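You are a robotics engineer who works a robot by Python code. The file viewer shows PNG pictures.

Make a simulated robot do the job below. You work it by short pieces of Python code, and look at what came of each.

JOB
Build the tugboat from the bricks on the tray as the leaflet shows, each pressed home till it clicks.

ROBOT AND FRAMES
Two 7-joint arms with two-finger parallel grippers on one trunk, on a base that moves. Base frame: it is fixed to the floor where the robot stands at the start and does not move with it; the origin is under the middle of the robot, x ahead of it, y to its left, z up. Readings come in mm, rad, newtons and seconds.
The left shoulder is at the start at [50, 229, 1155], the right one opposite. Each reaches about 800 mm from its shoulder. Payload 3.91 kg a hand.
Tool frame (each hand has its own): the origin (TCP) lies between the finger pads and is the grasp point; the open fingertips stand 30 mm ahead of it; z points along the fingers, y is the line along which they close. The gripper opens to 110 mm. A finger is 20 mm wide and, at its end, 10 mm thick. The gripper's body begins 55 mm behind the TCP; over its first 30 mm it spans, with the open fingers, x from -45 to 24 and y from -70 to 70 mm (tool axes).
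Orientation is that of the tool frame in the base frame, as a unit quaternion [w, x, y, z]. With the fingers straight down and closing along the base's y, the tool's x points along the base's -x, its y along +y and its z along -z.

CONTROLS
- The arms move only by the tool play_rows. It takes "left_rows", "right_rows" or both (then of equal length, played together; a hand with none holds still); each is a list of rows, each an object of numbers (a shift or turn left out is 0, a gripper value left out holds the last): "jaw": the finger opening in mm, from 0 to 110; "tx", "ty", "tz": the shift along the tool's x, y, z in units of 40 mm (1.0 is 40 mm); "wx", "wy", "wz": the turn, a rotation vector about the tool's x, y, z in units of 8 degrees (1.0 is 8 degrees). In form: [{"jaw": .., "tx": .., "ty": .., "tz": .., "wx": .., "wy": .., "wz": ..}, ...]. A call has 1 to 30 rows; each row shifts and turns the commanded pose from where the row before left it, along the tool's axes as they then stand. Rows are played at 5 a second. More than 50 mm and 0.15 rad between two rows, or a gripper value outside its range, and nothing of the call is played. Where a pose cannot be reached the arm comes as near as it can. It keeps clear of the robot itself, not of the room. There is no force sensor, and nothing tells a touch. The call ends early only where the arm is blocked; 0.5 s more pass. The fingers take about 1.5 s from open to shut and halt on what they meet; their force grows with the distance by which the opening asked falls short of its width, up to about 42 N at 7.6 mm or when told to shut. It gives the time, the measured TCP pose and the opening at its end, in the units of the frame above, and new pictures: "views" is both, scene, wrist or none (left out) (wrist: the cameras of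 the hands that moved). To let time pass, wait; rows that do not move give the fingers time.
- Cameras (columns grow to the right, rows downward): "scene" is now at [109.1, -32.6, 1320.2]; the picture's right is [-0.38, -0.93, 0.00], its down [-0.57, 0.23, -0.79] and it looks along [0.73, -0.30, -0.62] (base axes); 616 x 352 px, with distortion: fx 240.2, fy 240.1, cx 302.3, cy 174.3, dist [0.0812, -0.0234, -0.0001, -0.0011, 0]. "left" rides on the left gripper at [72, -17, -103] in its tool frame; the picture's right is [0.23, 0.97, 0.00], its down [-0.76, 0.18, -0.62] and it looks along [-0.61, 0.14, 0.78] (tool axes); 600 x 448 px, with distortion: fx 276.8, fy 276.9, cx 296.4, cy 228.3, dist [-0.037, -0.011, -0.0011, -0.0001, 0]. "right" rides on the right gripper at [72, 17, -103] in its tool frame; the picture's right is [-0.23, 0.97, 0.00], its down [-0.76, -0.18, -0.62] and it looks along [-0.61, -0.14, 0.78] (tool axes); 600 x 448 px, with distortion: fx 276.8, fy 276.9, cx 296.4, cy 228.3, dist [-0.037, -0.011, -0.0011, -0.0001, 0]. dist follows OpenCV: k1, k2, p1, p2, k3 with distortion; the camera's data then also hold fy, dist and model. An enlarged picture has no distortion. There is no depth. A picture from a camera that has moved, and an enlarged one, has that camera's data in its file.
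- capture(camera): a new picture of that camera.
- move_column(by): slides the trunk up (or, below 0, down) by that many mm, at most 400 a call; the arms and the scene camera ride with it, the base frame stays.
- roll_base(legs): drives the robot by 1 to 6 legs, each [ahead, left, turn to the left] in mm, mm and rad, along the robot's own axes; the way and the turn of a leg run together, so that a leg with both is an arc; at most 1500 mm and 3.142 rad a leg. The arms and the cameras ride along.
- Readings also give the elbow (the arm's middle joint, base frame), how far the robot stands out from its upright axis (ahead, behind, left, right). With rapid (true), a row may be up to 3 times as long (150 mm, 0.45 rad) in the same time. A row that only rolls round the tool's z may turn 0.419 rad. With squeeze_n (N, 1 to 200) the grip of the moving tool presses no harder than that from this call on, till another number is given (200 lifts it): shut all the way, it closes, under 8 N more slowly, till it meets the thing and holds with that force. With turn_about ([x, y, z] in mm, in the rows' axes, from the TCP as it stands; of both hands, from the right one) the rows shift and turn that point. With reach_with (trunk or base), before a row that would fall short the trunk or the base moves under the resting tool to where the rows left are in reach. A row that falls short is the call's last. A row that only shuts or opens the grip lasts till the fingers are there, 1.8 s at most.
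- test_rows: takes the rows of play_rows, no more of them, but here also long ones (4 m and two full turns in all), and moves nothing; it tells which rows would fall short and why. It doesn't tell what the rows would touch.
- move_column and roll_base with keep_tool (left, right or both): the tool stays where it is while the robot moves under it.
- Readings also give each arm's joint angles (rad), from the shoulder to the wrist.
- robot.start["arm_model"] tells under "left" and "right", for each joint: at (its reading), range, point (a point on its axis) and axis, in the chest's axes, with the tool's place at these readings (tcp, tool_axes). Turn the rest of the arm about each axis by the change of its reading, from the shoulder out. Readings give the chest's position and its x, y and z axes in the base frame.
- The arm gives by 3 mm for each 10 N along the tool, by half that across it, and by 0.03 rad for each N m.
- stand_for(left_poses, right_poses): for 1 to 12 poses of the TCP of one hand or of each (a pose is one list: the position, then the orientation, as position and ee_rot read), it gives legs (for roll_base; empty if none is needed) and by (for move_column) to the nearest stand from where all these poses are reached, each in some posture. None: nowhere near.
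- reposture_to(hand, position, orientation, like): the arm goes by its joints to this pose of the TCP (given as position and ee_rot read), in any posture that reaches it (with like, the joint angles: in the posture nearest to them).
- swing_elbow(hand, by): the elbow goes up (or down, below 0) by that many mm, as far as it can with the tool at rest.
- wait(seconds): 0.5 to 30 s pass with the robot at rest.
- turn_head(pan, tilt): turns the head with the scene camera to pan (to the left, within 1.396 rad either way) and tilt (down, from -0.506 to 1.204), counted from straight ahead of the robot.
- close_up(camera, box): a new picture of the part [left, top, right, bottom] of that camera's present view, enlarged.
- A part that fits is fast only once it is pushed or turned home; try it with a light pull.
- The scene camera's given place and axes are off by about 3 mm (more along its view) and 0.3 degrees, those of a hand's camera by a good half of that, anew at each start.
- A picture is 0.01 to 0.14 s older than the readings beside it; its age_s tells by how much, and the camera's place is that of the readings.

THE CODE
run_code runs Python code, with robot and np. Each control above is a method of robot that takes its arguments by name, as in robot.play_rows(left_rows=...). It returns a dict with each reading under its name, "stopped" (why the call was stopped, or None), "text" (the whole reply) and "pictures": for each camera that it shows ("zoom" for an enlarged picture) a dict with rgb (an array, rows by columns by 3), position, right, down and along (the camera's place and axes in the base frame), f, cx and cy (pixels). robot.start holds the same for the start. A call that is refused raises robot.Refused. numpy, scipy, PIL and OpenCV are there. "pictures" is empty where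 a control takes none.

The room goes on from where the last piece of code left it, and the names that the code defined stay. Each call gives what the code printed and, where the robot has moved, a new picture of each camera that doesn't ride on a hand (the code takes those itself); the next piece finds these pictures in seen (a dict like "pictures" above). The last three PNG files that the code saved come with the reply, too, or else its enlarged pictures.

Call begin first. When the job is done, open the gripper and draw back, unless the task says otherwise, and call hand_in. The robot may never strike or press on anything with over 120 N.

Request:
begin()

```text
The code runs in /workdir/runs/start0.
t: 0.0
left_position: [480.2, 18.8, 1061.2]
left_ee_rot: [0.001, 0.001, 1.0, 0.0]
left_width: 110.2
left_joint angles: [1.772, 0.255, -1.545, 1.424, -1.388, 1.674, -1.96]
left_elbow: [348.3, 288.7, 1215.5]
right_position: [165.5, -466.5, 1052.4]
right_ee_rot: [0.0, 0.0, 1.0, 0.001]
right_width: 110.0
right_joint angles: [1.716, -0.038, 1.29, 2.327, -1.874, -1.674, -2.325]
right_elbow: [358.9, -240.5, 1201.7]
trunk travel left (down, up): [-375.0, 128.0]
robot x, y, heading: [-2.1, -1.0, 0.004]
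stands out: [525.0, 295.0, 347.0, 536.0]
chest position: [0.3, 0.6, 1153.6]
chest axes: [[1.0, 0.0, 0.0], [0.0, 1.0, 0.0], [0.0, 0.0, 1.0]]
head pan, tilt: [-0.387, 0.668]
at 0 s; pictures: scene
```

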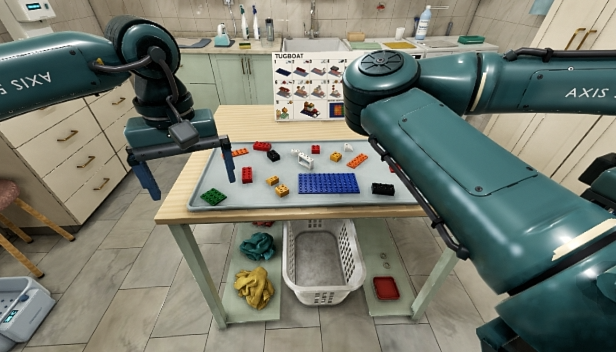

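```python
import json
from PIL import Image
print(robot.start.keys())
for k,v in robot.start.items():
    if k not in('pictures','text'): print(k,v)
p=robot.start['pictures']['scene']
print({k:v for k,v in p.items() if k!='rgb'})
r=robot.close_up(camera='scene',box=[260,40,380,130])
r=robot.close_up(camera='scene',box=[180,125,420,225])
```

```text
dict_keys(['stopped', 'text', 't', 'left_position', 'left_ee_rot', 'left_width', 'left_joint angles', 'left_elbow', 'right_position', 'right_ee_rot', 'right_width', 'right_joint angles', 'right_elbow', 'trunk travel left (down, up)', 'robot x, y, heading', 'stands out', 'chest position', 'chest axes', 'head pan, tilt', 'pictures', 'arm_model'])
stopped None
t 0.0
left_position [480.2, 18.8, 1061.2]
left_ee_rot [0.001, 0.001, 1.0, 0.0]
left_width 110.2
left_joint angles [1.772, 0.255, -1.545, 1.424, -1.388, 1.674, -1.96]
left_elbow [348.3, 288.7, 1215.5]
right_position [165.5, -466.5, 1052.4]
right_ee_rot [0.0, 0.0, 1.0, 0.001]
right_width 110.0
right_joint angles [1.716, -0.038, 1.29, 2.327, -1.874, -1.674, -2.325]
right_elbow [358.9, -240.5, 1201.7]
trunk travel left (down, up) [-375.0, 128.0]
robot x, y, heading [-2.1, -1.0, 0.004]
stands out [525.0, 295.0, 347.0, 536.0]
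chest position [0.3, 0.6, 1153.6]
chest axes [[1.0, 0.0, 0.0], [0.0, 1.0, 0.0], [0.0, 0.0, 1.0]]
head pan, tilt [-0.387, 0.668]
arm_model {'left': {'at': [1.77203, 0.25429, -1.54479, 1.42384, -1.38806, 1.67412, -1.96], 'range': [[-1.15192, 2.96706], [-0.40143, 2.56563], [-2.56563, 2.56563], [0.03491, 2.51327], [-2.86234, 2.86234], [-2.00713, 2.00713], [-3.00197, 3.00197]], 'point': [[50.0, 164.6, 0.0], [50.0, 229.0, 0.0], [138.2, 252.4, 18.0], [348.8, 287.6, 61.5], [403.1, 207.1, 75.0], [480.1, 19.4, 96.0], [480.1, 19.4, 41.0]], 'axis': [[0.0, -1.0, 0.0], [-0.1998, 0.0, 0.9798], [-0.9483, -0.2516, -0.1934], [0.2061, -0.0251, -0.9782], [-0.3775, 0.9202, -0.1032], [0.9252, 0.3795, -0.0006], [0.0006, 0.0003, 1.0]], 'slides': [False, False, False, False, False, False, False], 'tcp': [480.0, 19.3, -94.0], 'tool_axes': [[-1.0, 0.0, 0.0006], [0.0, 1.0, -0.0003], [-0.0006, -0.0003, -1.0]]}, 'right': {'at': [1.71618, -0.03857, 1.29032, 2.32722, -1.87379, -1.67447, -2.32548], 'range': [[-1.15192, 2.96706], [-0.40143, 2.56563], [-2.56563, 2.56563], [0.03491, 2.51327], [-2.86234, 2.86234], [-2.00713, 2.00713], [-3.00197, 3.00197]], 'point': [[50.0, -164.6, 0.0], [50.0, -229.0, 0.0], [142.0, -225.4, 13.5], [356.4, -236.3, 50.4], [305.4, -318.5, 66.3], [166.4, -466.3, 87.5], [166.4, -466.3, 32.5]], 'axis': [[0.0, -1.0, 0.0], [0.1448, 0.0, -0.9895], [0.9887, 0.0385, 0.1447], [0.1497, -0.2767, -0.9492], [-0.6811, -0.7248, 0.1038], [-0.7287, 0.6848, -0.0002], [-0.0001, -0.0003, -1.0]], 'slides': [False, False, False, False, False, False, False], 'tcp': [166.4, -466.4, -102.5], 'tool_axes': [[-1.0, -0.0004, 0.0001], [-0.0004, 1.0, -0.0003], [-0.0001, -0.0003, -1.0]]}}
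{'position': array([ 109.1,  -32.6, 1320.2]), 'right': array([-0.3782, -0.9257,  0.    ]), 'down': array([-0.5735,  0.2343, -0.785 ]), 'along': array([ 0.7267, -0.2969, -0.6195]), 'f': 240.2, 'cx': 302.3, 'cy': 174.3, 'fy': 240.1, 'dist': array([ 0.0812, -0.0234, -0.0001, -0.0011,  0.    ]), 'model': 'radial', 'age_s': 0.11}
at 0 s; pictures: 002_zoom.png, 003_zoom.png
```

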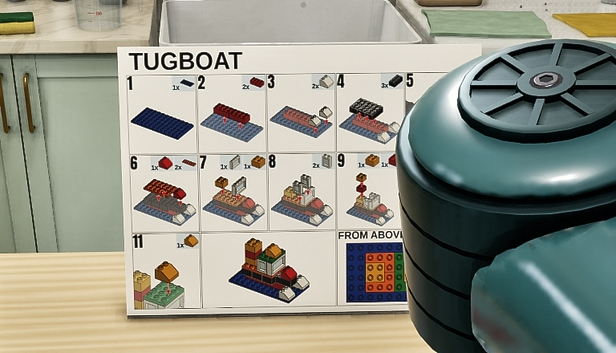

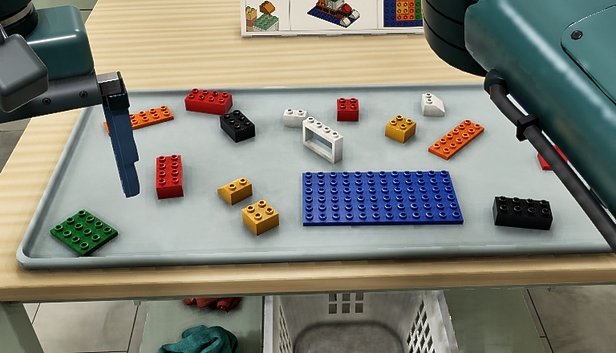

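```python
import cv2, time
from scipy.spatial.transform import Rotation as Rot
np.set_printoptions(precision=3,suppress=True,linewidth=150)
def q2R(q): return Rot.from_quat([q[1],q[2],q[3],q[0]]).as_matrix()
def R2q(R):
    q=Rot.from_matrix(R).as_quat(); return [float(q[3]),float(q[0]),float(q[1]),float(q[2])]
def K_of(p): return np.array([[p['f'],0,p['cx']],[0,p.get('fy',p['f']),p['cy']],[0,0,1.]])
def D_of(p): return np.array(p['dist'],float) if 'dist' in p and p['dist'] is not None else np.zeros(5)
def camR(p): 
    M=np.array([p['right'],p['down'],p['along']],float).T
    U,_,Vt=np.linalg.svd(M); return U@Vt
def ray(p,uv):
    uv=np.array(uv,float).reshape(-1,1,2)
    n=cv2.undistortPointsIter(uv,K_of(p),D_of(p),None,None,(3,50,1e-9)).reshape(-1,2)
    d=np.c_[n,np.ones(len(n))]@camR(p).T
    return d/np.linalg.norm(d,axis=1,keepdims=True)
def onz(p,uv,z):
    d=ray(p,uv); o=np.array(p['position'],float)
    t=(z-o[2])/d[:,2]; return o+d*t[:,None]
def proj(p,X):
    X=np.array(X,float).reshape(-1,3)
    Xc=(X-np.array(p['position']))@camR(p)
    uv,_=cv2.projectPoints(Xc,np.zeros(3),np.zeros(3),K_of(p),D_of(p)); return uv.reshape(-1,2)
def save(name,rgb,scale=1):
    im=Image.fromarray(np.asarray(rgb).astype(np.uint8))
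    if scale!=1: im=im.resize((int(im.width*scale),int(im.height*scale)),Image.LANCZOS)
    im.save(name)
a=robot.capture(camera='left'); b=robot.capture(camera='right')
print(a.keys()); print(a['text'])
pl=a['pictures']['left']; pr=b['pictures']['right']
print({k:v for k,v in pl.items() if k!='rgb'})
save('l.png',pl['rgb']); save('r.png',pr['rgb'])
```

```text
dict_keys(['stopped', 'text', 'taken', 'pictures'])
taken
{'position': array([ 407.1,    1.5, 1163.8]), 'right': array([-0.226,  0.974,  0.   ]), 'down': array([0.762, 0.176, 0.623]), 'along': array([ 0.607,  0.141, -0.782]), 'f': 276.8, 'cx': 296.4, 'cy': 228.3, 'fy': 276.9, 'dist': array([-0.037, -0.011, -0.001, -0.   ,  0.   ]), 'model': 'radial', 'age_s': 0.097}
at 0 s; pictures: l.png, r.png
```

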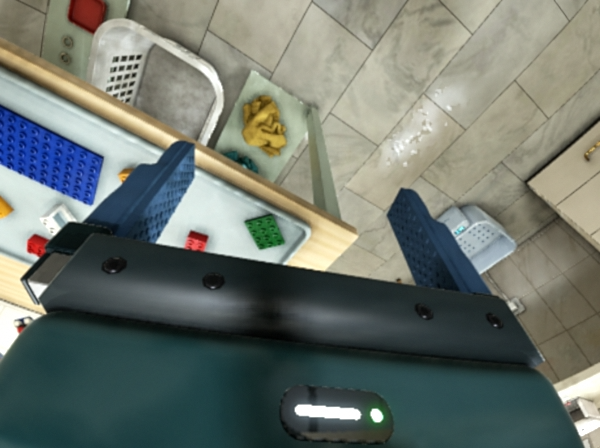

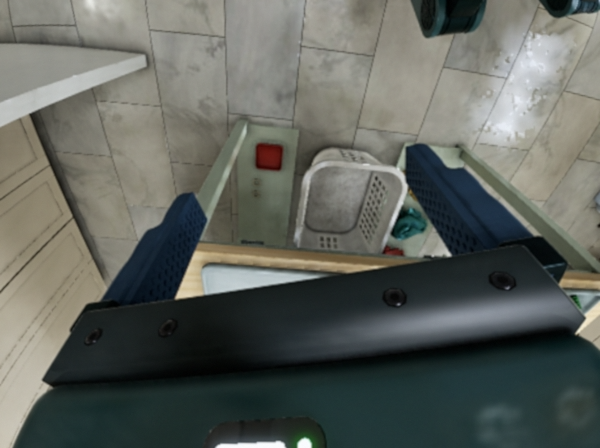

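```python
def tri(obs):
    A=np.zeros((3,3));bb=np.zeros(3)
    for p,uv in obs:
        d=ray(p,uv)[0];o=np.array(p['position'],float)
        M=np.eye(3)-np.outer(d,d);A+=M;bb+=M@o
    X=np.linalg.solve(A,bb)
    return X,[np.round(proj(p,X)[0]-uv,1) for p,uv in obs]
ps=robot.start['pictures']['scene']
X,e=tri([(ps,(213.5,197)),(pl,(264,231))]);print(X,e)
z=X[2]-5
for n,uv in dict(tFL=(155,219),tFR=(425,206),tBL=(217,105),pFL=(298,194),pFR=(360,193),pBL=(298,174),pBR=(354,173),leafL=(275,121),trayFL=(188,209),trayBL=(212,141)).items():
    print(n,onz(ps,uv,z))
```

```text
[682.926  12.869 829.906] [array([-0.3,  0.1]), array([-0.6,  0. ])]
tFL [[660.713 160.366 824.906]]
tFR [[ 426.823 -534.515  824.906]]
tBL [[1385.005  -82.763  824.906]]
pFL [[ 606.243 -221.721  824.906]]
pFR [[ 539.879 -396.711  824.906]]
pBL [[ 697.007 -257.31   824.906]]
pBR [[ 631.242 -432.539  824.906]]
leafL [[1103.885 -303.512  824.906]]
trayFL [[666.065  81.523 824.906]]
trayBL [[1023.684  -18.64   824.906]]
at 0 s; pictures: none, as the robot has not moved
```

```python
ims=[]
for pan,tilt in [(-1.3,0.7),(0.9,0.7),(-0.3,1.2),(-0.33,0.6)]:
    r=robot.turn_head(pan=pan,tilt=tilt); ims.append(r['pictures']['scene']['rgb'])
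save('around.png',np.vstack([np.hstack(ims[:2]),np.hstack(ims[2:])]))
print(r['text'])
```

```text
t: 7.3
left_position: [480.2, 18.9, 1061.2]
left_ee_rot: [0.001, 0.001, 1.0, 0.0]
left_width: 110.2
left_joint angles: [1.772, 0.255, -1.545, 1.424, -1.388, 1.674, -1.96]
left_elbow: [348.3, 288.7, 1215.5]
right_position: [165.5, -466.5, 1052.4]
right_ee_rot: [0.0, 0.0, 1.0, 0.001]
right_width: 110.0
right_joint angles: [1.716, -0.038, 1.29, 2.327, -1.874, -1.674, -2.325]
right_elbow: [358.9, -240.5, 1201.7]
trunk travel left (down, up): [-375.0, 128.0]
robot x, y, heading: [-2.1, -1.0, 0.004]
stands out: [525.0, 295.0, 347.0, 536.0]
chest position: [0.3, 0.6, 1153.6]
chest axes: [[1.0, 0.0, 0.0], [0.0, 1.0, 0.0], [0.0, 0.0, 1.0]]
head pan, tilt: [-0.328, 0.6]
at 7 s; pictures: scene, around.png
```

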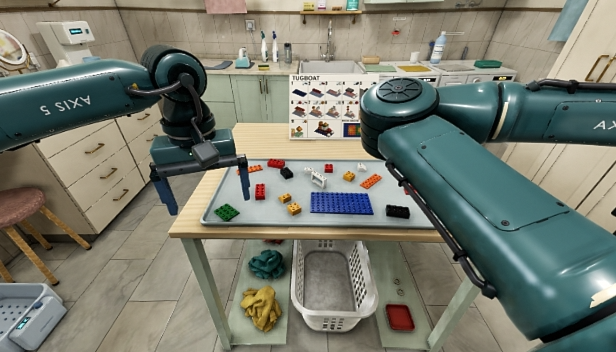

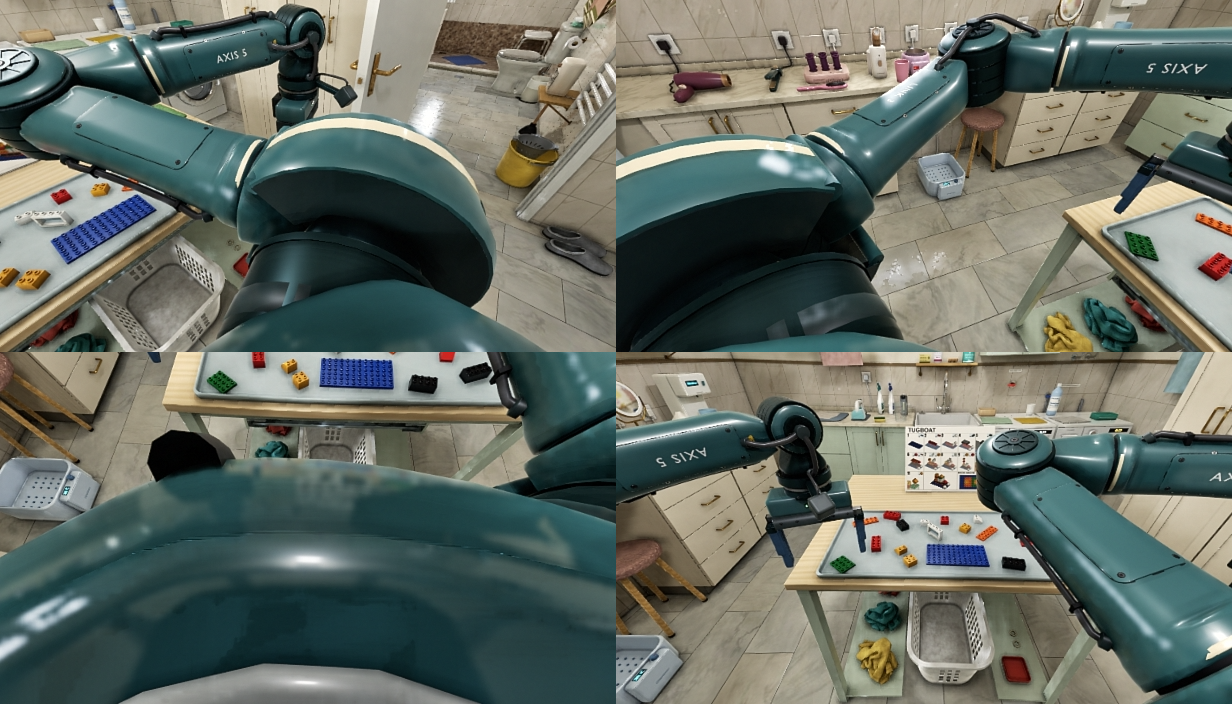

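```python
print('door edge on floor',onz(pr,(146,60),0))
AM=robot.start['arm_model']
def fk(side,q,full=False):
    m=AM[side]; R=np.eye(3); t=np.zeros(3); pts=[]; axs=[]
    for i in range(7):
        p=np.array(m['point'][i]); a=np.array(m['axis'][i]); a=a/np.linalg.norm(a)
        pts.append(R@p+t); axs.append(R@a)
        Ri=Rot.from_rotvec(a*(q[i]-m['at'][i])).as_matrix()
        t=t+R@(p-Ri@p); R=R@Ri
    P=R@np.array(m['tcp'])+t; Rt=R@np.array(m['tool_axes']).T
    return (P,Rt,np.array(pts),np.array(axs)) if full else (P,Rt)
for q in ([1.772,0.255,-1.545,1.424,-1.388,1.674,-1.96],[1.772,0.255,-1.545,1.424,-1.388,1.674,1.96],[1.772,0.255,-1.545,1.424,1.388,1.674,1.96]):
    P,R,pts,ax=fk('right',q,True); print(P,R.T,pts[3]);
S={}
def upd(r):
    for k,v in r.items():
        if k not in('pictures','text'): S[k]=v
    return r
upd(r)
```

```text
door edge on floor [[   95.221 -1019.204     0.   ]]
[480.03  -19.628 -93.926] [[-1.     0.001  0.001]
 [ 0.001  1.     0.   ]
 [-0.001  0.    -1.   ]] [ 348.709 -287.818   61.554]
[480.049 -19.517 -93.926] [[ 0.712 -0.703 -0.001]
 [-0.703 -0.712  0.   ]
 [-0.001  0.    -1.   ]] [ 348.709 -287.818   61.554]
[403.589 -28.846 269.753] [[-0.915  0.011 -0.404]
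 [ 0.009 -0.999 -0.049]
 [-0.404 -0.048  0.914]] [ 348.709 -287.818   61.554]
at 7 s; pictures: none, as the robot has not moved
```

```python
from scipy.optimize import least_squares
def Rz(a): return Rot.from_rotvec([0,0,a]).as_matrix()
R0=np.diag([-1.,1,-1])
def Rdown(yaw): return Rz(yaw)@R0
def chest():
    return np.array(S['chest position']),np.array(S['chest axes']).T
def ik(side,P,R,q0,w=0.02,ch=None):
    c,C=ch if ch else chest(); Pl=C.T@(np.array(P)-c); Rl=C.T@R
    rg=np.array(AM[side]['range']); q0=np.clip(np.array(q0,float),rg[:,0]+.06,rg[:,1]-.06)
    def f(q):
        p,r_=fk(side,q); return np.r_[(p-Pl)/100,Rot.from_matrix(r_@Rl.T).as_rotvec()*3,w*(q-q0)]
    s=least_squares(f,q0,bounds=(rg[:,0]+.05,rg[:,1]-.05)); return s.x,np.linalg.norm(s.fun[:6])
qn=[1.772,0.255,-1.545,1.424,-1.388,1.674,-1.96]
q,e=ik('right',[330,-400,1080],Rdown(0),qn);print(q,e,fk('right',q,True)[2][3])
r=upd(robot.reposture_to(hand='right',position=[330,-400,1080],orientation=R2q(Rdown(0)),like=[float(x) for x in q]));print(r['text'])
```

```text
[ 1.857  1.521 -1.46   2.061 -1.363  1.912 -2.565] 0.00030653283171454656 [  83.246 -537.579   12.229]
Traceback (most recent call last):
  File "code6", line 16, in <module>
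    r=upd(robot.reposture_to(hand='right',position=[330,-400,1080],orientation=R2q(Rdown(0)),like=[float(x) for x in q]));print(r['text'])
          ~~~~~~~~~~~~~~~~~~^^^^^^^^^^^^^^^^^^^^^^^^^^^^^^^^^^^^^^^^^^^^^^^^^^^^^^^^^^^^^^^^^^^^^^^^^^^^^^^^^^^^^^^^^^^^
Refused: it found no way there; nothing moved
at 7 s; pictures: scene
```

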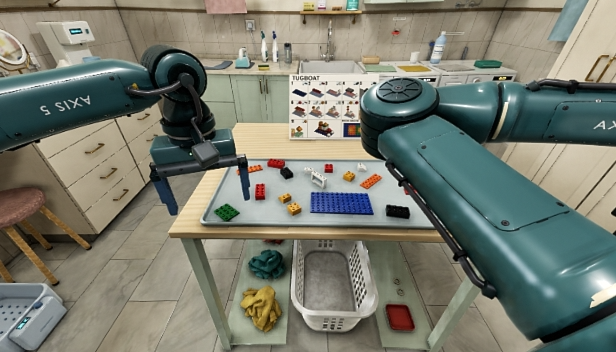

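```python
qa=np.array(S['right_joint angles']); qb=np.array([1.857,1.2,-1.46,2.0,-1.363,1.9,-2.3])
for s in np.linspace(0,1,9):
    q=qa+(qb-qa)*s; P,R,pts,ax=fk('right',q,True); print(round(s,2),P+chest()[0],R[:,2],'elbow',pts[3]+chest()[0])
for qm in ([0.5,0.5,0,1.7,-1.57,0,-2.0],[0.4,0.4,0,1.6,-1.57,0.0,-2.0],[0.9,0.4,0.6,1.7,-1.7,-0.8,-2.2],[0.9,0.7,-0.7,1.7,-1.5,0.8,-2.2]):
    P,R,pts,ax=fk('right',qm,True); print(qm,P+chest()[0],R[:,2],'elbow',pts[3]+chest()[0])
```

```text
0.0 [ 166.487 -465.978 1051.155] [-0.001 -0.001 -1.   ] elbow [ 356.704 -235.875 1203.95 ]
0.12 [  62.036 -561.347 1178.615] [-0.343 -0.573 -0.744] elbow [ 350.312 -280.689 1214.701]
0.25 [ -37.452 -537.758 1361.343] [-0.734 -0.666 -0.132] elbow [ 338.087 -322.522 1222.844]
0.38 [ -59.889 -394.497 1523.751] [-0.854 -0.215  0.473] elbow [ 321.087 -361.294 1227.691]
0.5 [  33.193 -209.415 1593.928] [-0.526  0.455  0.719] elbow [ 299.985 -397.172 1228.763]
0.62 [ 206.263  -86.635 1542.264] [0.085 0.882 0.464] elbow [ 275.017 -430.311 1225.783]
0.75 [ 367.314  -85.391 1395.973] [ 0.556  0.819 -0.144] elbow [ 246.062 -460.604 1218.675]
0.88 [ 431.892 -186.639 1223.158] [ 0.532  0.39  -0.751] elbow [ 212.842 -487.522 1207.56 ]
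1.0 [ 381.885 -320.492 1095.497] [ 0.015 -0.058 -0.998] elbow [ 175.176 -510.086 1192.774]
[0.5, 0.5, 0, 1.7, -1.57, 0, -2.0] [ 608.744 -356.248 1192.016] [0.816 0.062 0.575] elbow [ 198.282 -377.075  924.53 ]
[0.4, 0.4, 0, 1.6, -1.57, 0.0, -2.0] [ 633.605 -351.326 1084.574] [0.91  0.011 0.414] elbow [ 179.923 -349.18   898.48 ]
[0.9, 0.4, 0.6, 1.7, -1.7, -0.8, -2.2] [ 307.06  -664.667 1325.612] [-0.328 -0.823  0.463] elbow [ 280.718 -359.581  991.814]
[0.9, 0.7, -0.7, 1.7, -1.5, 0.8, -2.2] [ 567.131  -97.546 1071.148] [ 0.454  0.846 -0.28 ] elbow [ 252.048 -418.263 1013.15 ]
at 7 s; pictures: none, as the robot has not moved
```

```python
def repq(side,q):
    P,R=fk(side,q); c,C=chest()
    r=upd(robot.reposture_to(hand=side,position=[float(x) for x in c+C@P],orientation=R2q(C@R),like=[float(x) for x in q]))
    print(side,r['stopped'],r[side+'_position'],r[side+'_joint angles'],r[side+'_elbow']); return r
repq('right',[0.6,0.5,0,1.7,-1.57,0,-2.0])
q,e=ik('right',[400,-330,1080],Rdown(0),qn);print(q,e)
repq('right',q)
```

```text
Traceback (most recent call last):
  File "code8", line 6, in <module>
    repq('right',[0.6,0.5,0,1.7,-1.57,0,-2.0])
    ~~~~^^^^^^^^^^^^^^^^^^^^^^^^^^^^^^^^^^^^^^
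  File "code8", line 4, in repq
    r=upd(robot.reposture_to(hand=side,position=[float(x) for x in c+C@P],orientation=R2q(C@R),like=[float(x) for x in q]))
          ~~~~~~~~~~~~~~~~~~^^^^^^^^^^^^^^^^^^^^^^^^^^^^^^^^^^^^^^^^^^^^^^^^^^^^^^^^^^^^^^^^^^^^^^^^^^^^^^^^^^^^^^^^^^^^^^
Refused: it found no way there; nothing moved
at 7 s; pictures: scene
```

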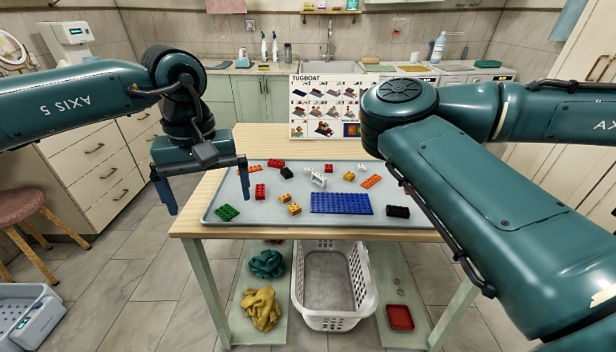

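```python
qa=np.array(S['right_joint angles']); qm=np.array([1.0,0.3,0,1.0,-1.6,0,-2.2]); qb,e=ik('right',[400,-330,1080],Rdown(0),qn); print(qb)
path=[qa+(qm-qa)*s for s in (0.25,0.5,0.75,1)]+[qm+(qb-qm)*s for s in (0.25,.5,.75,1)]
for q in path:
    P,R,pts,ax=fk('right',q,True); print(P+chest()[0],R[:,2],'elbow',pts[3]+chest()[0])
```

```text
[ 1.828  1.207 -1.494  1.922 -1.371  1.835 -2.397]
[ 176.179 -612.633 1196.472] [-0.383 -0.666 -0.64 ] elbow [ 359.359 -259.328 1154.467]
[ 318.192 -638.857 1374.019] [-0.286 -0.947  0.147] elbow [ 352.497 -280.891 1104.642]
[ 561.54  -540.215 1405.72 ] [ 0.304 -0.69   0.656] elbow [ 336.124 -300.958 1056.049]
[ 753.557 -403.251 1202.971] [ 0.889 -0.16   0.429] elbow [ 310.28  -320.079 1010.486]
[ 696.863 -259.625 1330.316] [0.796 0.479 0.37 ] elbow [ 310.738 -377.999 1074.427]
[ 618.14  -182.083 1281.402] [ 0.659  0.727 -0.194] elbow [ 285.003 -430.635 1131.423]
[ 527.888 -225.158 1165.24 ] [ 0.432  0.457 -0.778] elbow [ 237.094 -475.894 1171.781]
[ 400.015 -329.989 1080.004] [-0. -0. -1.] elbow [ 174.493 -511.017 1187.94 ]
at 7 s; pictures: none, as the robot has not moved
```

```python
for q in path:
    r=repq('right',q)
    if r['stopped']: break
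```

```text
right None [175.5, -612.8, 1197.2] [1.815, -0.106, 1.199, 2.0, -2.063, -0.944, -2.164] [349.9, -214.4, 1239.0]
right None [317.6, -638.6, 1378.4] [1.796, -0.202, 1.189, 1.655, -2.782, -0.391, -1.642] [350.3, -183.4, 1229.1]
Traceback (most recent call last):
  File "code10", line 3, in <module>
    r=repq('right',q)
  File "code8", line 4, in repq
    r=upd(robot.reposture_to(hand=side,position=[float(x) for x in c+C@P],orientation=R2q(C@R),like=[float(x) for x in q]))
          ~~~~~~~~~~~~~~~~~~^^^^^^^^^^^^^^^^^^^^^^^^^^^^^^^^^^^^^^^^^^^^^^^^^^^^^^^^^^^^^^^^^^^^^^^^^^^^^^^^^^^^^^^^^^^^^^
Refused: it found no way there; nothing moved
at 11 s; pictures: scene
```

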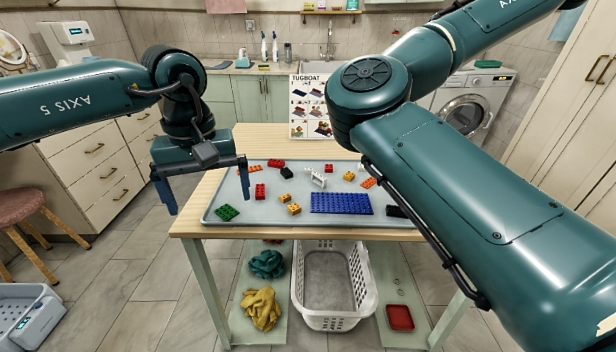

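```python
r=upd(robot.swing_elbow(hand='right',by=-250));print(r['text'])
```

```text
t: 12.7
left_position: [480.2, 19.1, 1061.1]
left_ee_rot: [0.001, 0.001, 1.0, 0.0]
left_width: 110.2
left_joint angles: [1.772, 0.255, -1.55, 1.426, -1.388, 1.669, -1.96]
left_elbow: [348.0, 287.7, 1218.0]
right_position: [317.2, -638.1, 1378.6]
right_ee_rot: [0.434, 0.201, -0.621, 0.622]
right_width: 110.0
right_joint angles: [1.169, 0.475, 0.328, 1.665, -1.384, -1.237, -2.257]
right_elbow: [308.6, -377.1, 1069.6]
right hand out of reach, approached as far as the arm can: row 1
trunk travel left (down, up): [-375.0, 128.0]
robot x, y, heading: [-2.1, -1.0, 0.004]
stands out: [525.0, 295.0, 347.0, 679.0]
chest position: [-0.3, 0.7, 1156.1]
chest axes: [[1.0, 0.0001, -0.0001], [-0.0001, 1.0, -0.0003], [0.0001, 0.0003, 1.0]]
head pan, tilt: [-0.328, 0.599]
at 13 s; pictures: scene
```

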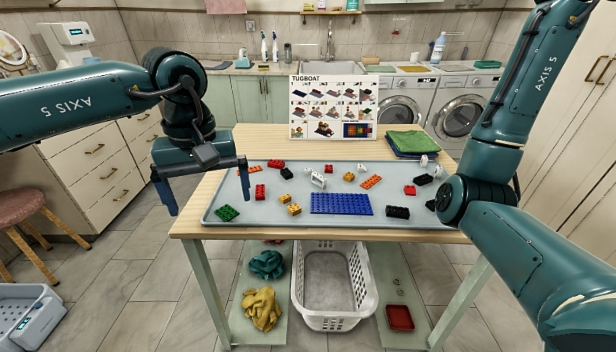

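```python
CMD={}
def meas(side): return np.array(S[side+'_position'],float),q2R(S[side+'_ee_rot'])
def sync(side=None):
    for s in ([side] if side else ['left','right']): CMD[s]=meas(s)
def mkrows(P0,Ra,P1,Rb,step=40,astep=0.13,n=None):
    rv=Rot.from_matrix(Ra.T@Rb).as_rotvec(); d=np.array(P1,float)-P0
    if n is None: n=max(1,int(np.ceil(np.linalg.norm(d)/step-1e-9)),int(np.ceil(np.linalg.norm(rv)/astep-1e-9)))
    rows=[];R=Ra.copy()
    for i in range(n):
        t=R.T@d/n/40; w=rv/n/np.radians(8)
        rows.append(dict(tx=float(t[0]),ty=float(t[1]),tz=float(t[2]),wx=float(w[0]),wy=float(w[1]),wz=float(w[2])))
        R=R@Rot.from_rotvec(rv/n).as_matrix()
    return rows
def extra(r):
    ks=[l for l in r['text'].split('\n') if l and not any(l.startswith(x) for x in ('t:','left_','right_','trunk travel','robot x','stands out','chest','head pan'))]
    return ks
def move(side,P,R=None,step=40,astep=0.13,jaw=None,quiet=False,**kw):
    P0,Ra=meas(side)
    if R is None: R=Ra
    rows=mkrows(P0,Ra,P,R,step,astep)
    if jaw is not None: rows[0]['jaw']=float(jaw)
    for i in range(0,len(rows),30):
        r=upd(robot.play_rows(**{side+'_rows':rows[i:i+30]},**kw))
        if r['stopped'] or extra(r): print('!!',r['stopped'],extra(r)); break
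    Pm,Rm=meas(side)
    if not quiet: print(side,'at',Pm,'err',Pm-np.array(P),'rot err',Rot.from_matrix(Rm@R.T).as_rotvec(),'w',S[side+'_width'],'q',S[side+'_joint angles'])
    return r
c,C=chest()
for q in path[4:]:
    P,R=fk('right',q); move('right',c+P,R)
print(S['right_elbow'])
```

```text
!! None ["right joints allow a turn about the tool's z of: [6.283, -0.698]"]
right at [ 695.2 -258.9 1332.3] err [-1.063  0.625 -0.516] rot err [ 0.001 -0.005  0.004] w 110.0 q [1.271, 0.642, -0.595, 1.239, -1.304, 0.326, -2.307]
!! None ["right joints allow a turn about the tool's z of: [6.283, -0.698]"]
right at [ 617.  -182.4 1286.3] err [-0.54  -0.417  2.398] rot err [ 0.003  0.007 -0.007] w 110.0 q [1.468, 0.791, -0.841, 1.466, -1.435, 0.867, -2.285]
!! None ["right joints allow a turn about the tool's z of: [5.411, -0.524]"]
right at [ 527.7 -224.6 1165.9] err [ 0.412  0.458 -1.84 ] rot err [-0.001 -0.007  0.006] w 110.0 q [1.543, 0.965, -1.03, 1.702, -1.471, 1.403, -2.351]
!! None ["right joints allow a turn about the tool's z of: [5.411, -0.524]"]
right at [ 398.7 -330.9 1084.9] err [-0.715 -1.011  2.396] rot err [-0.002  0.006 -0.002] w 110.0 q [1.546, 1.18, -1.155, 1.922, -1.436, 1.95, -2.377]
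[185.3, -509.8, 1163.4]
at 22 s; pictures: scene
```

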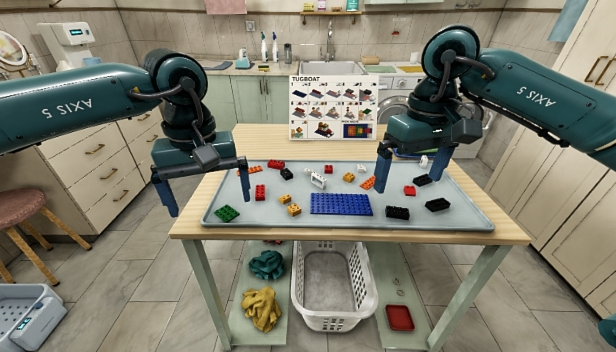

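```python
p=seen['scene']
A=onz(p,[(168,234),(531,240),(200,222),(494,228),(342,203)],820);print(A)
d=A[0]-A[1]; th=np.arctan2(d[1],d[0])-np.pi/2; print('heading',th)
n=np.array([np.cos(th),np.sin(th)]); l=np.array([-n[1],n[0]])
print([(a[:2]@n,a[:2]@l) for a in A])
def extra(r):
    return [l for l in r['text'].split('\n') if l and not any(l.startswith(x) for x in ('t:','left_','right_','trunk travel','robot x','stands out','chest','head pan')) and 'joints allow a turn' not in l]
move('left',[400,300,1080],Rdown(0))
x,y,h=S['robot x, y, heading']
r=upd(robot.roll_base(legs=[[0,0,float(th-h)]]));print(r['stopped'],S['robot x, y, heading'])
x,y,h=S['robot x, y, heading']; pos=np.array([x,y])
r=upd(robot.roll_base(legs=[[float(100-pos@n),float(A[4,:2]@l-pos@l),0]]));print(r['text'])
r=upd(robot.turn_head(pan=0,tilt=0.6))
```

```text
[[ 665.756  166.686  820.   ]
 [ 342.024 -733.822  820.   ]
 [ 684.263   87.513  820.   ]
 [ 400.962 -684.837  820.   ]
 [ 624.708 -337.304  820.   ]]
heading -0.3451124511733026
[(np.float64(570.1112335379071), np.float64(382.0843924468725)), (np.float64(570.111233537907), np.float64(-574.8468995058796)), (np.float64(614.3112519551237), np.float64(313.84047456360497)), (np.float64(609.0019467109306), np.float64(-508.8111631165067)), (np.float64(701.9842000486898), np.float64(-106.0750619910467))]
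left at [ 399.5  301.2 1080. ] err [-0.5  1.2  0. ] rot err [-0.002 -0.002 -0.004] w 110.2 q [1.798, 1.152, -1.477, 1.958, -1.365, 1.81, -2.307]
None [-1.2, -0.1, -0.343]
t: 27.1
left_position: [537.6, 16.0, 1078.0]
left_ee_rot: [-0.001, 0.173, 0.985, 0.0]
left_width: 110.2
left_joint angles: [1.798, 1.148, -1.478, 1.957, -1.367, 1.812, -2.304]
left_elbow: [410.0, 276.0, 1191.1]
right_position: [320.2, -577.1, 1086.3]
right_ee_rot: [-0.002, 0.174, 0.985, 0.001]
right_width: 110.0
right_joint angles: [1.545, 1.182, -1.154, 1.92, -1.435, 1.946, -2.377]
right_elbow: [57.4, -671.7, 1166.2]
trunk travel left (down, up): [-380.0, 123.0]
robot x, y, heading: [54.7, -125.5, -0.346]
stands out: [448.0, 295.0, 568.0, 576.0]
chest position: [58.4, -130.7, 1159.8]
chest axes: [[0.9402, -0.3406, 0.0006], [0.3406, 0.9402, -0.0006], [-0.0003, 0.0007, 1.0]]
head pan, tilt: [-0.328, 0.599]
at 28 s; pictures: scene
```

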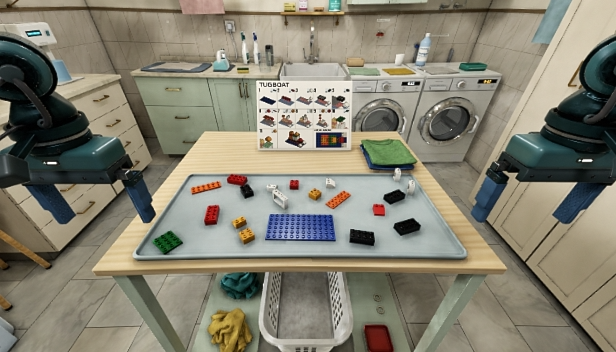

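```python
r=upd(robot.roll_base(legs=[[90,0,0]]));print(r['stopped'],extra(r),S['robot x, y, heading'],S['stands out'])
r=upd(robot.turn_head(pan=0,tilt=0.55))
p=r['pictures']['scene']
def zoom(cam,box):
    return robot.close_up(camera=cam,box=[int(round(b)) for b in box])['pictures']['zoom']
z1=zoom('scene',[240,80,370,185]); print(z1['rgb'].shape,{k:v for k,v in z1.items() if k!='rgb'})
save('z1.png',z1['rgb'],2)
```

```text
None [] [138.3, -159.5, -0.343] [449.0, 295.0, 568.0, 577.0]
(353, 616, 3) {'position': array([ 255.3, -202.1, 1335.2]), 'right': array([-0.342, -0.94 ,  0.   ]), 'down': array([-0.49 ,  0.178, -0.853]), 'along': array([ 0.802, -0.292, -0.522]), 'f': 815.5, 'cx': 298.7, 'cy': 316.5, 'age_s': 0.101}
at 31 s; pictures: scene, z1.png
```

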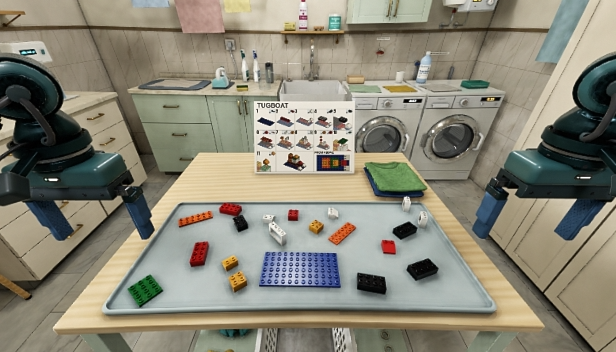

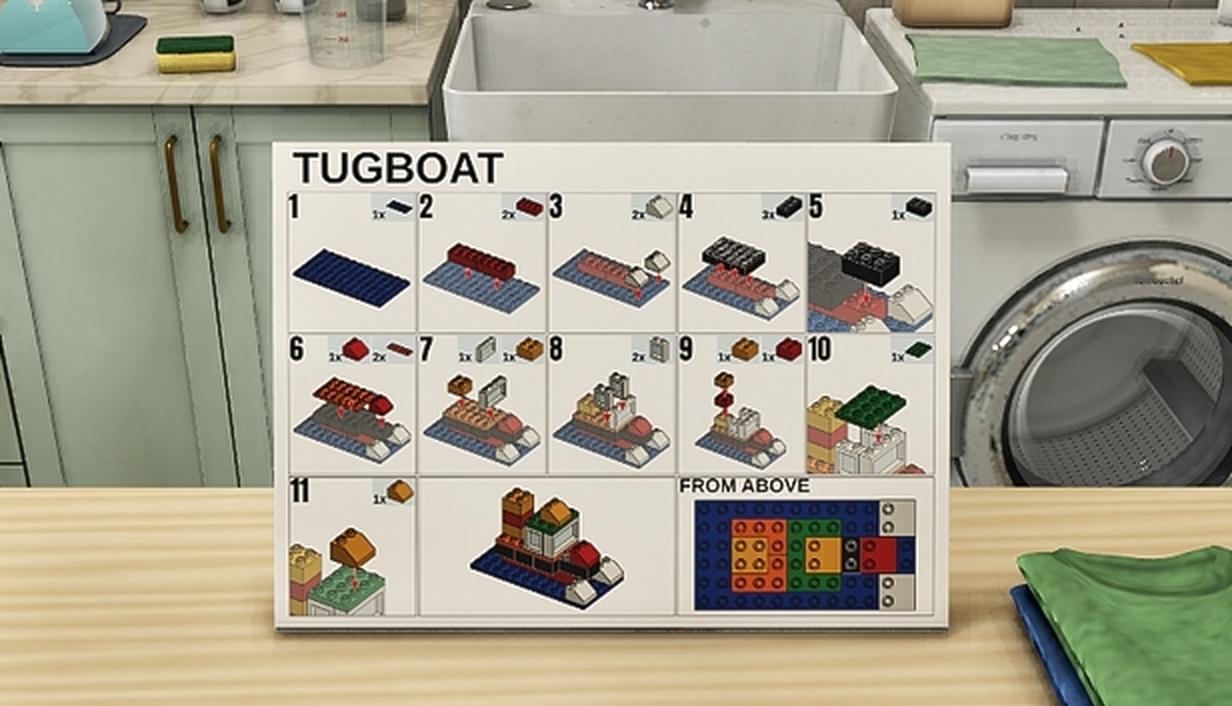

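```python
z1=zoom('scene',[252,98,356,176]); save('z1.png',z1['rgb'],2.5); print(z1['f'])
z2=zoom('scene',[110,190,310,315]); save('z2.png',z2['rgb'],2)
z3=zoom('scene',[280,185,480,310]); save('z3.png',z3['rgb'],2)
```

```text
1093.9
at 31 s; pictures: z1.png, z2.png, z3.png
```

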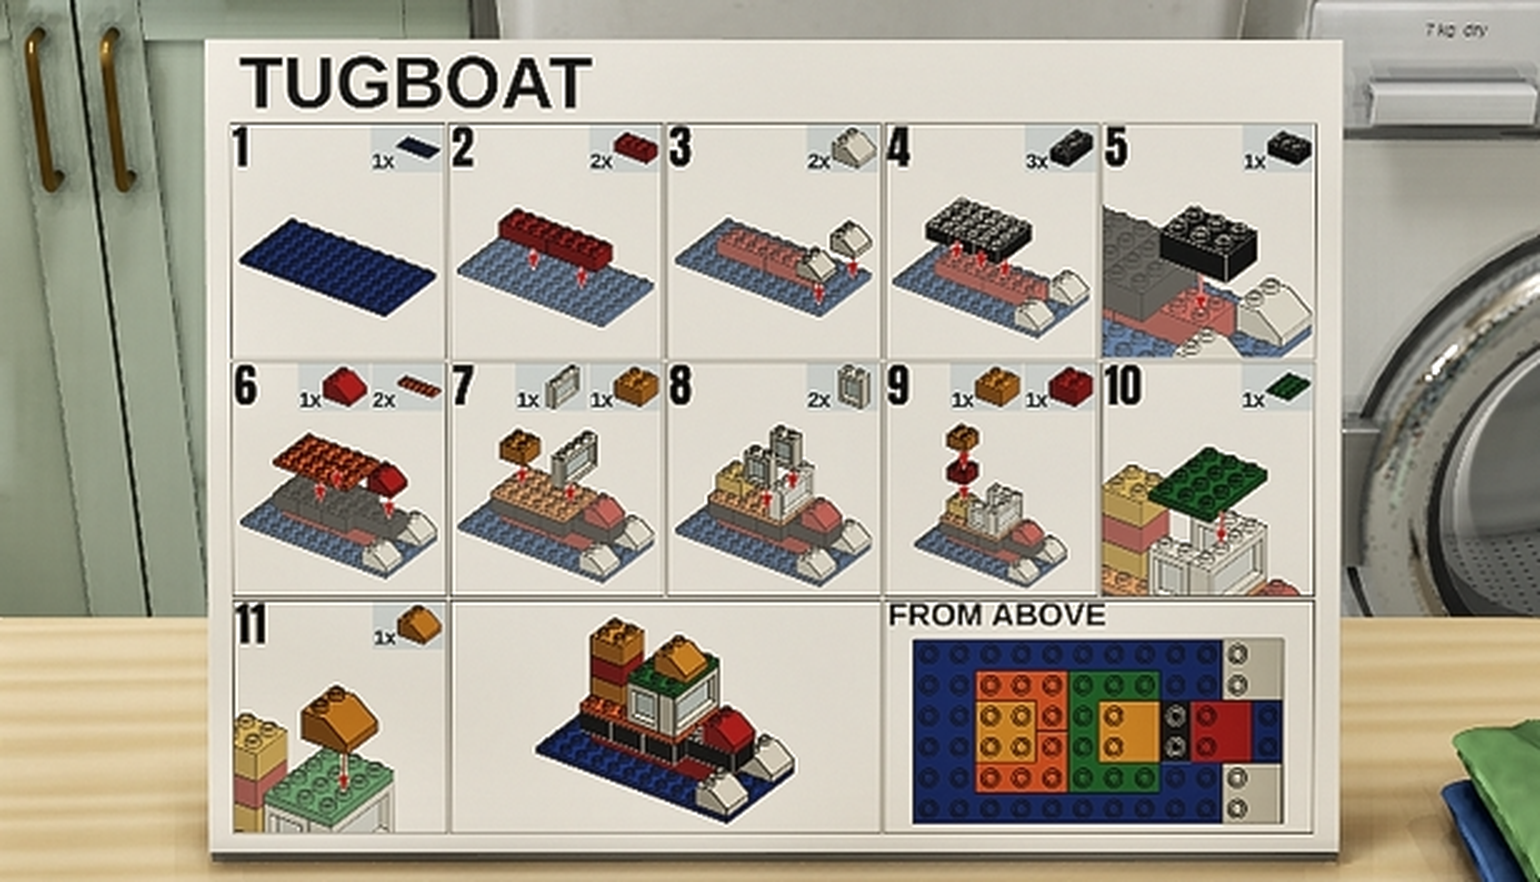

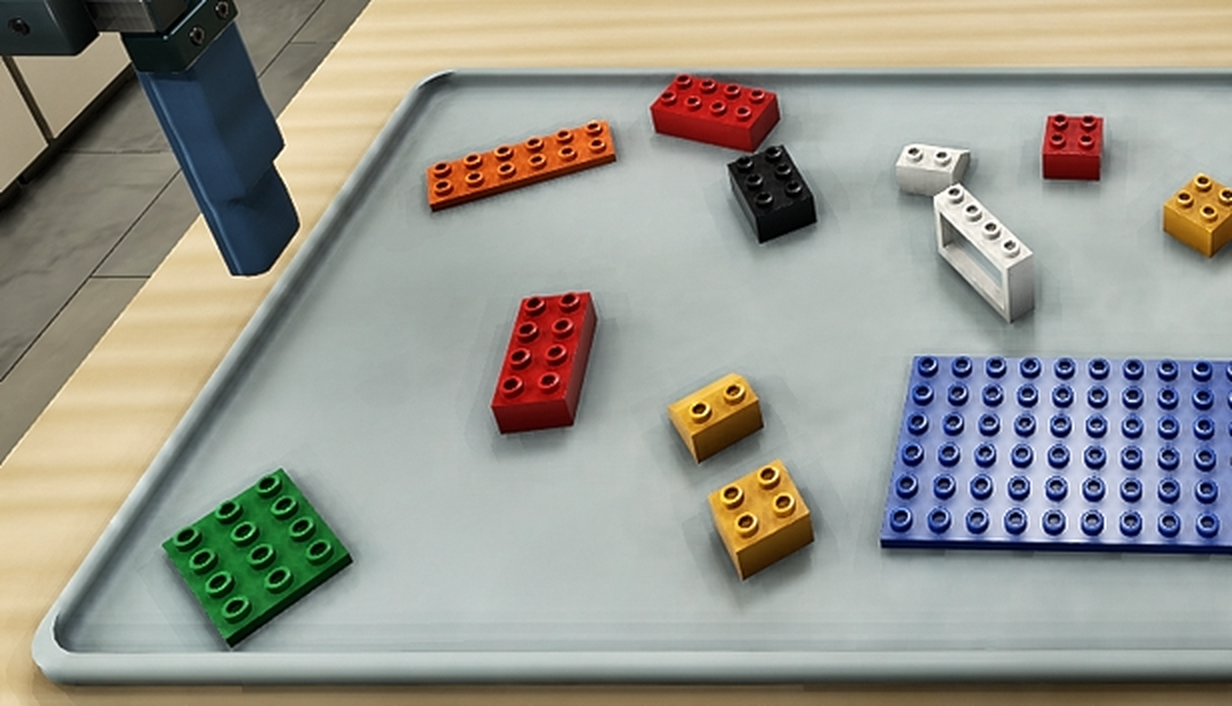

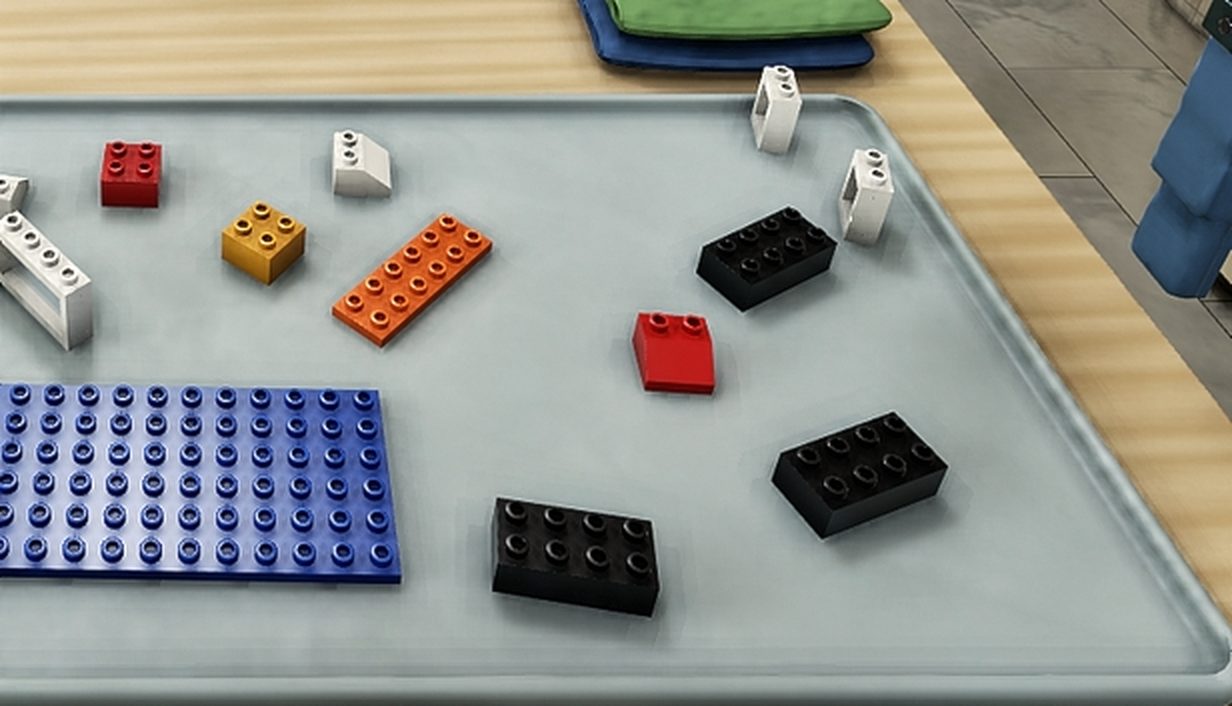

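```python
z1=zoom('scene',[253,108,313,142]); save('z1.png',z1['rgb'],2.5); print(z1['f'])
z2=zoom('scene',[293,108,353,152]); save('z2.png',z2['rgb'],2.5)
z3=zoom('scene',[253,130,333,175]); save('z3.png',z3['rgb'],2.5)
```

```text
2475.4
at 31 s; pictures: z1.png, z2.png, z3.png
```

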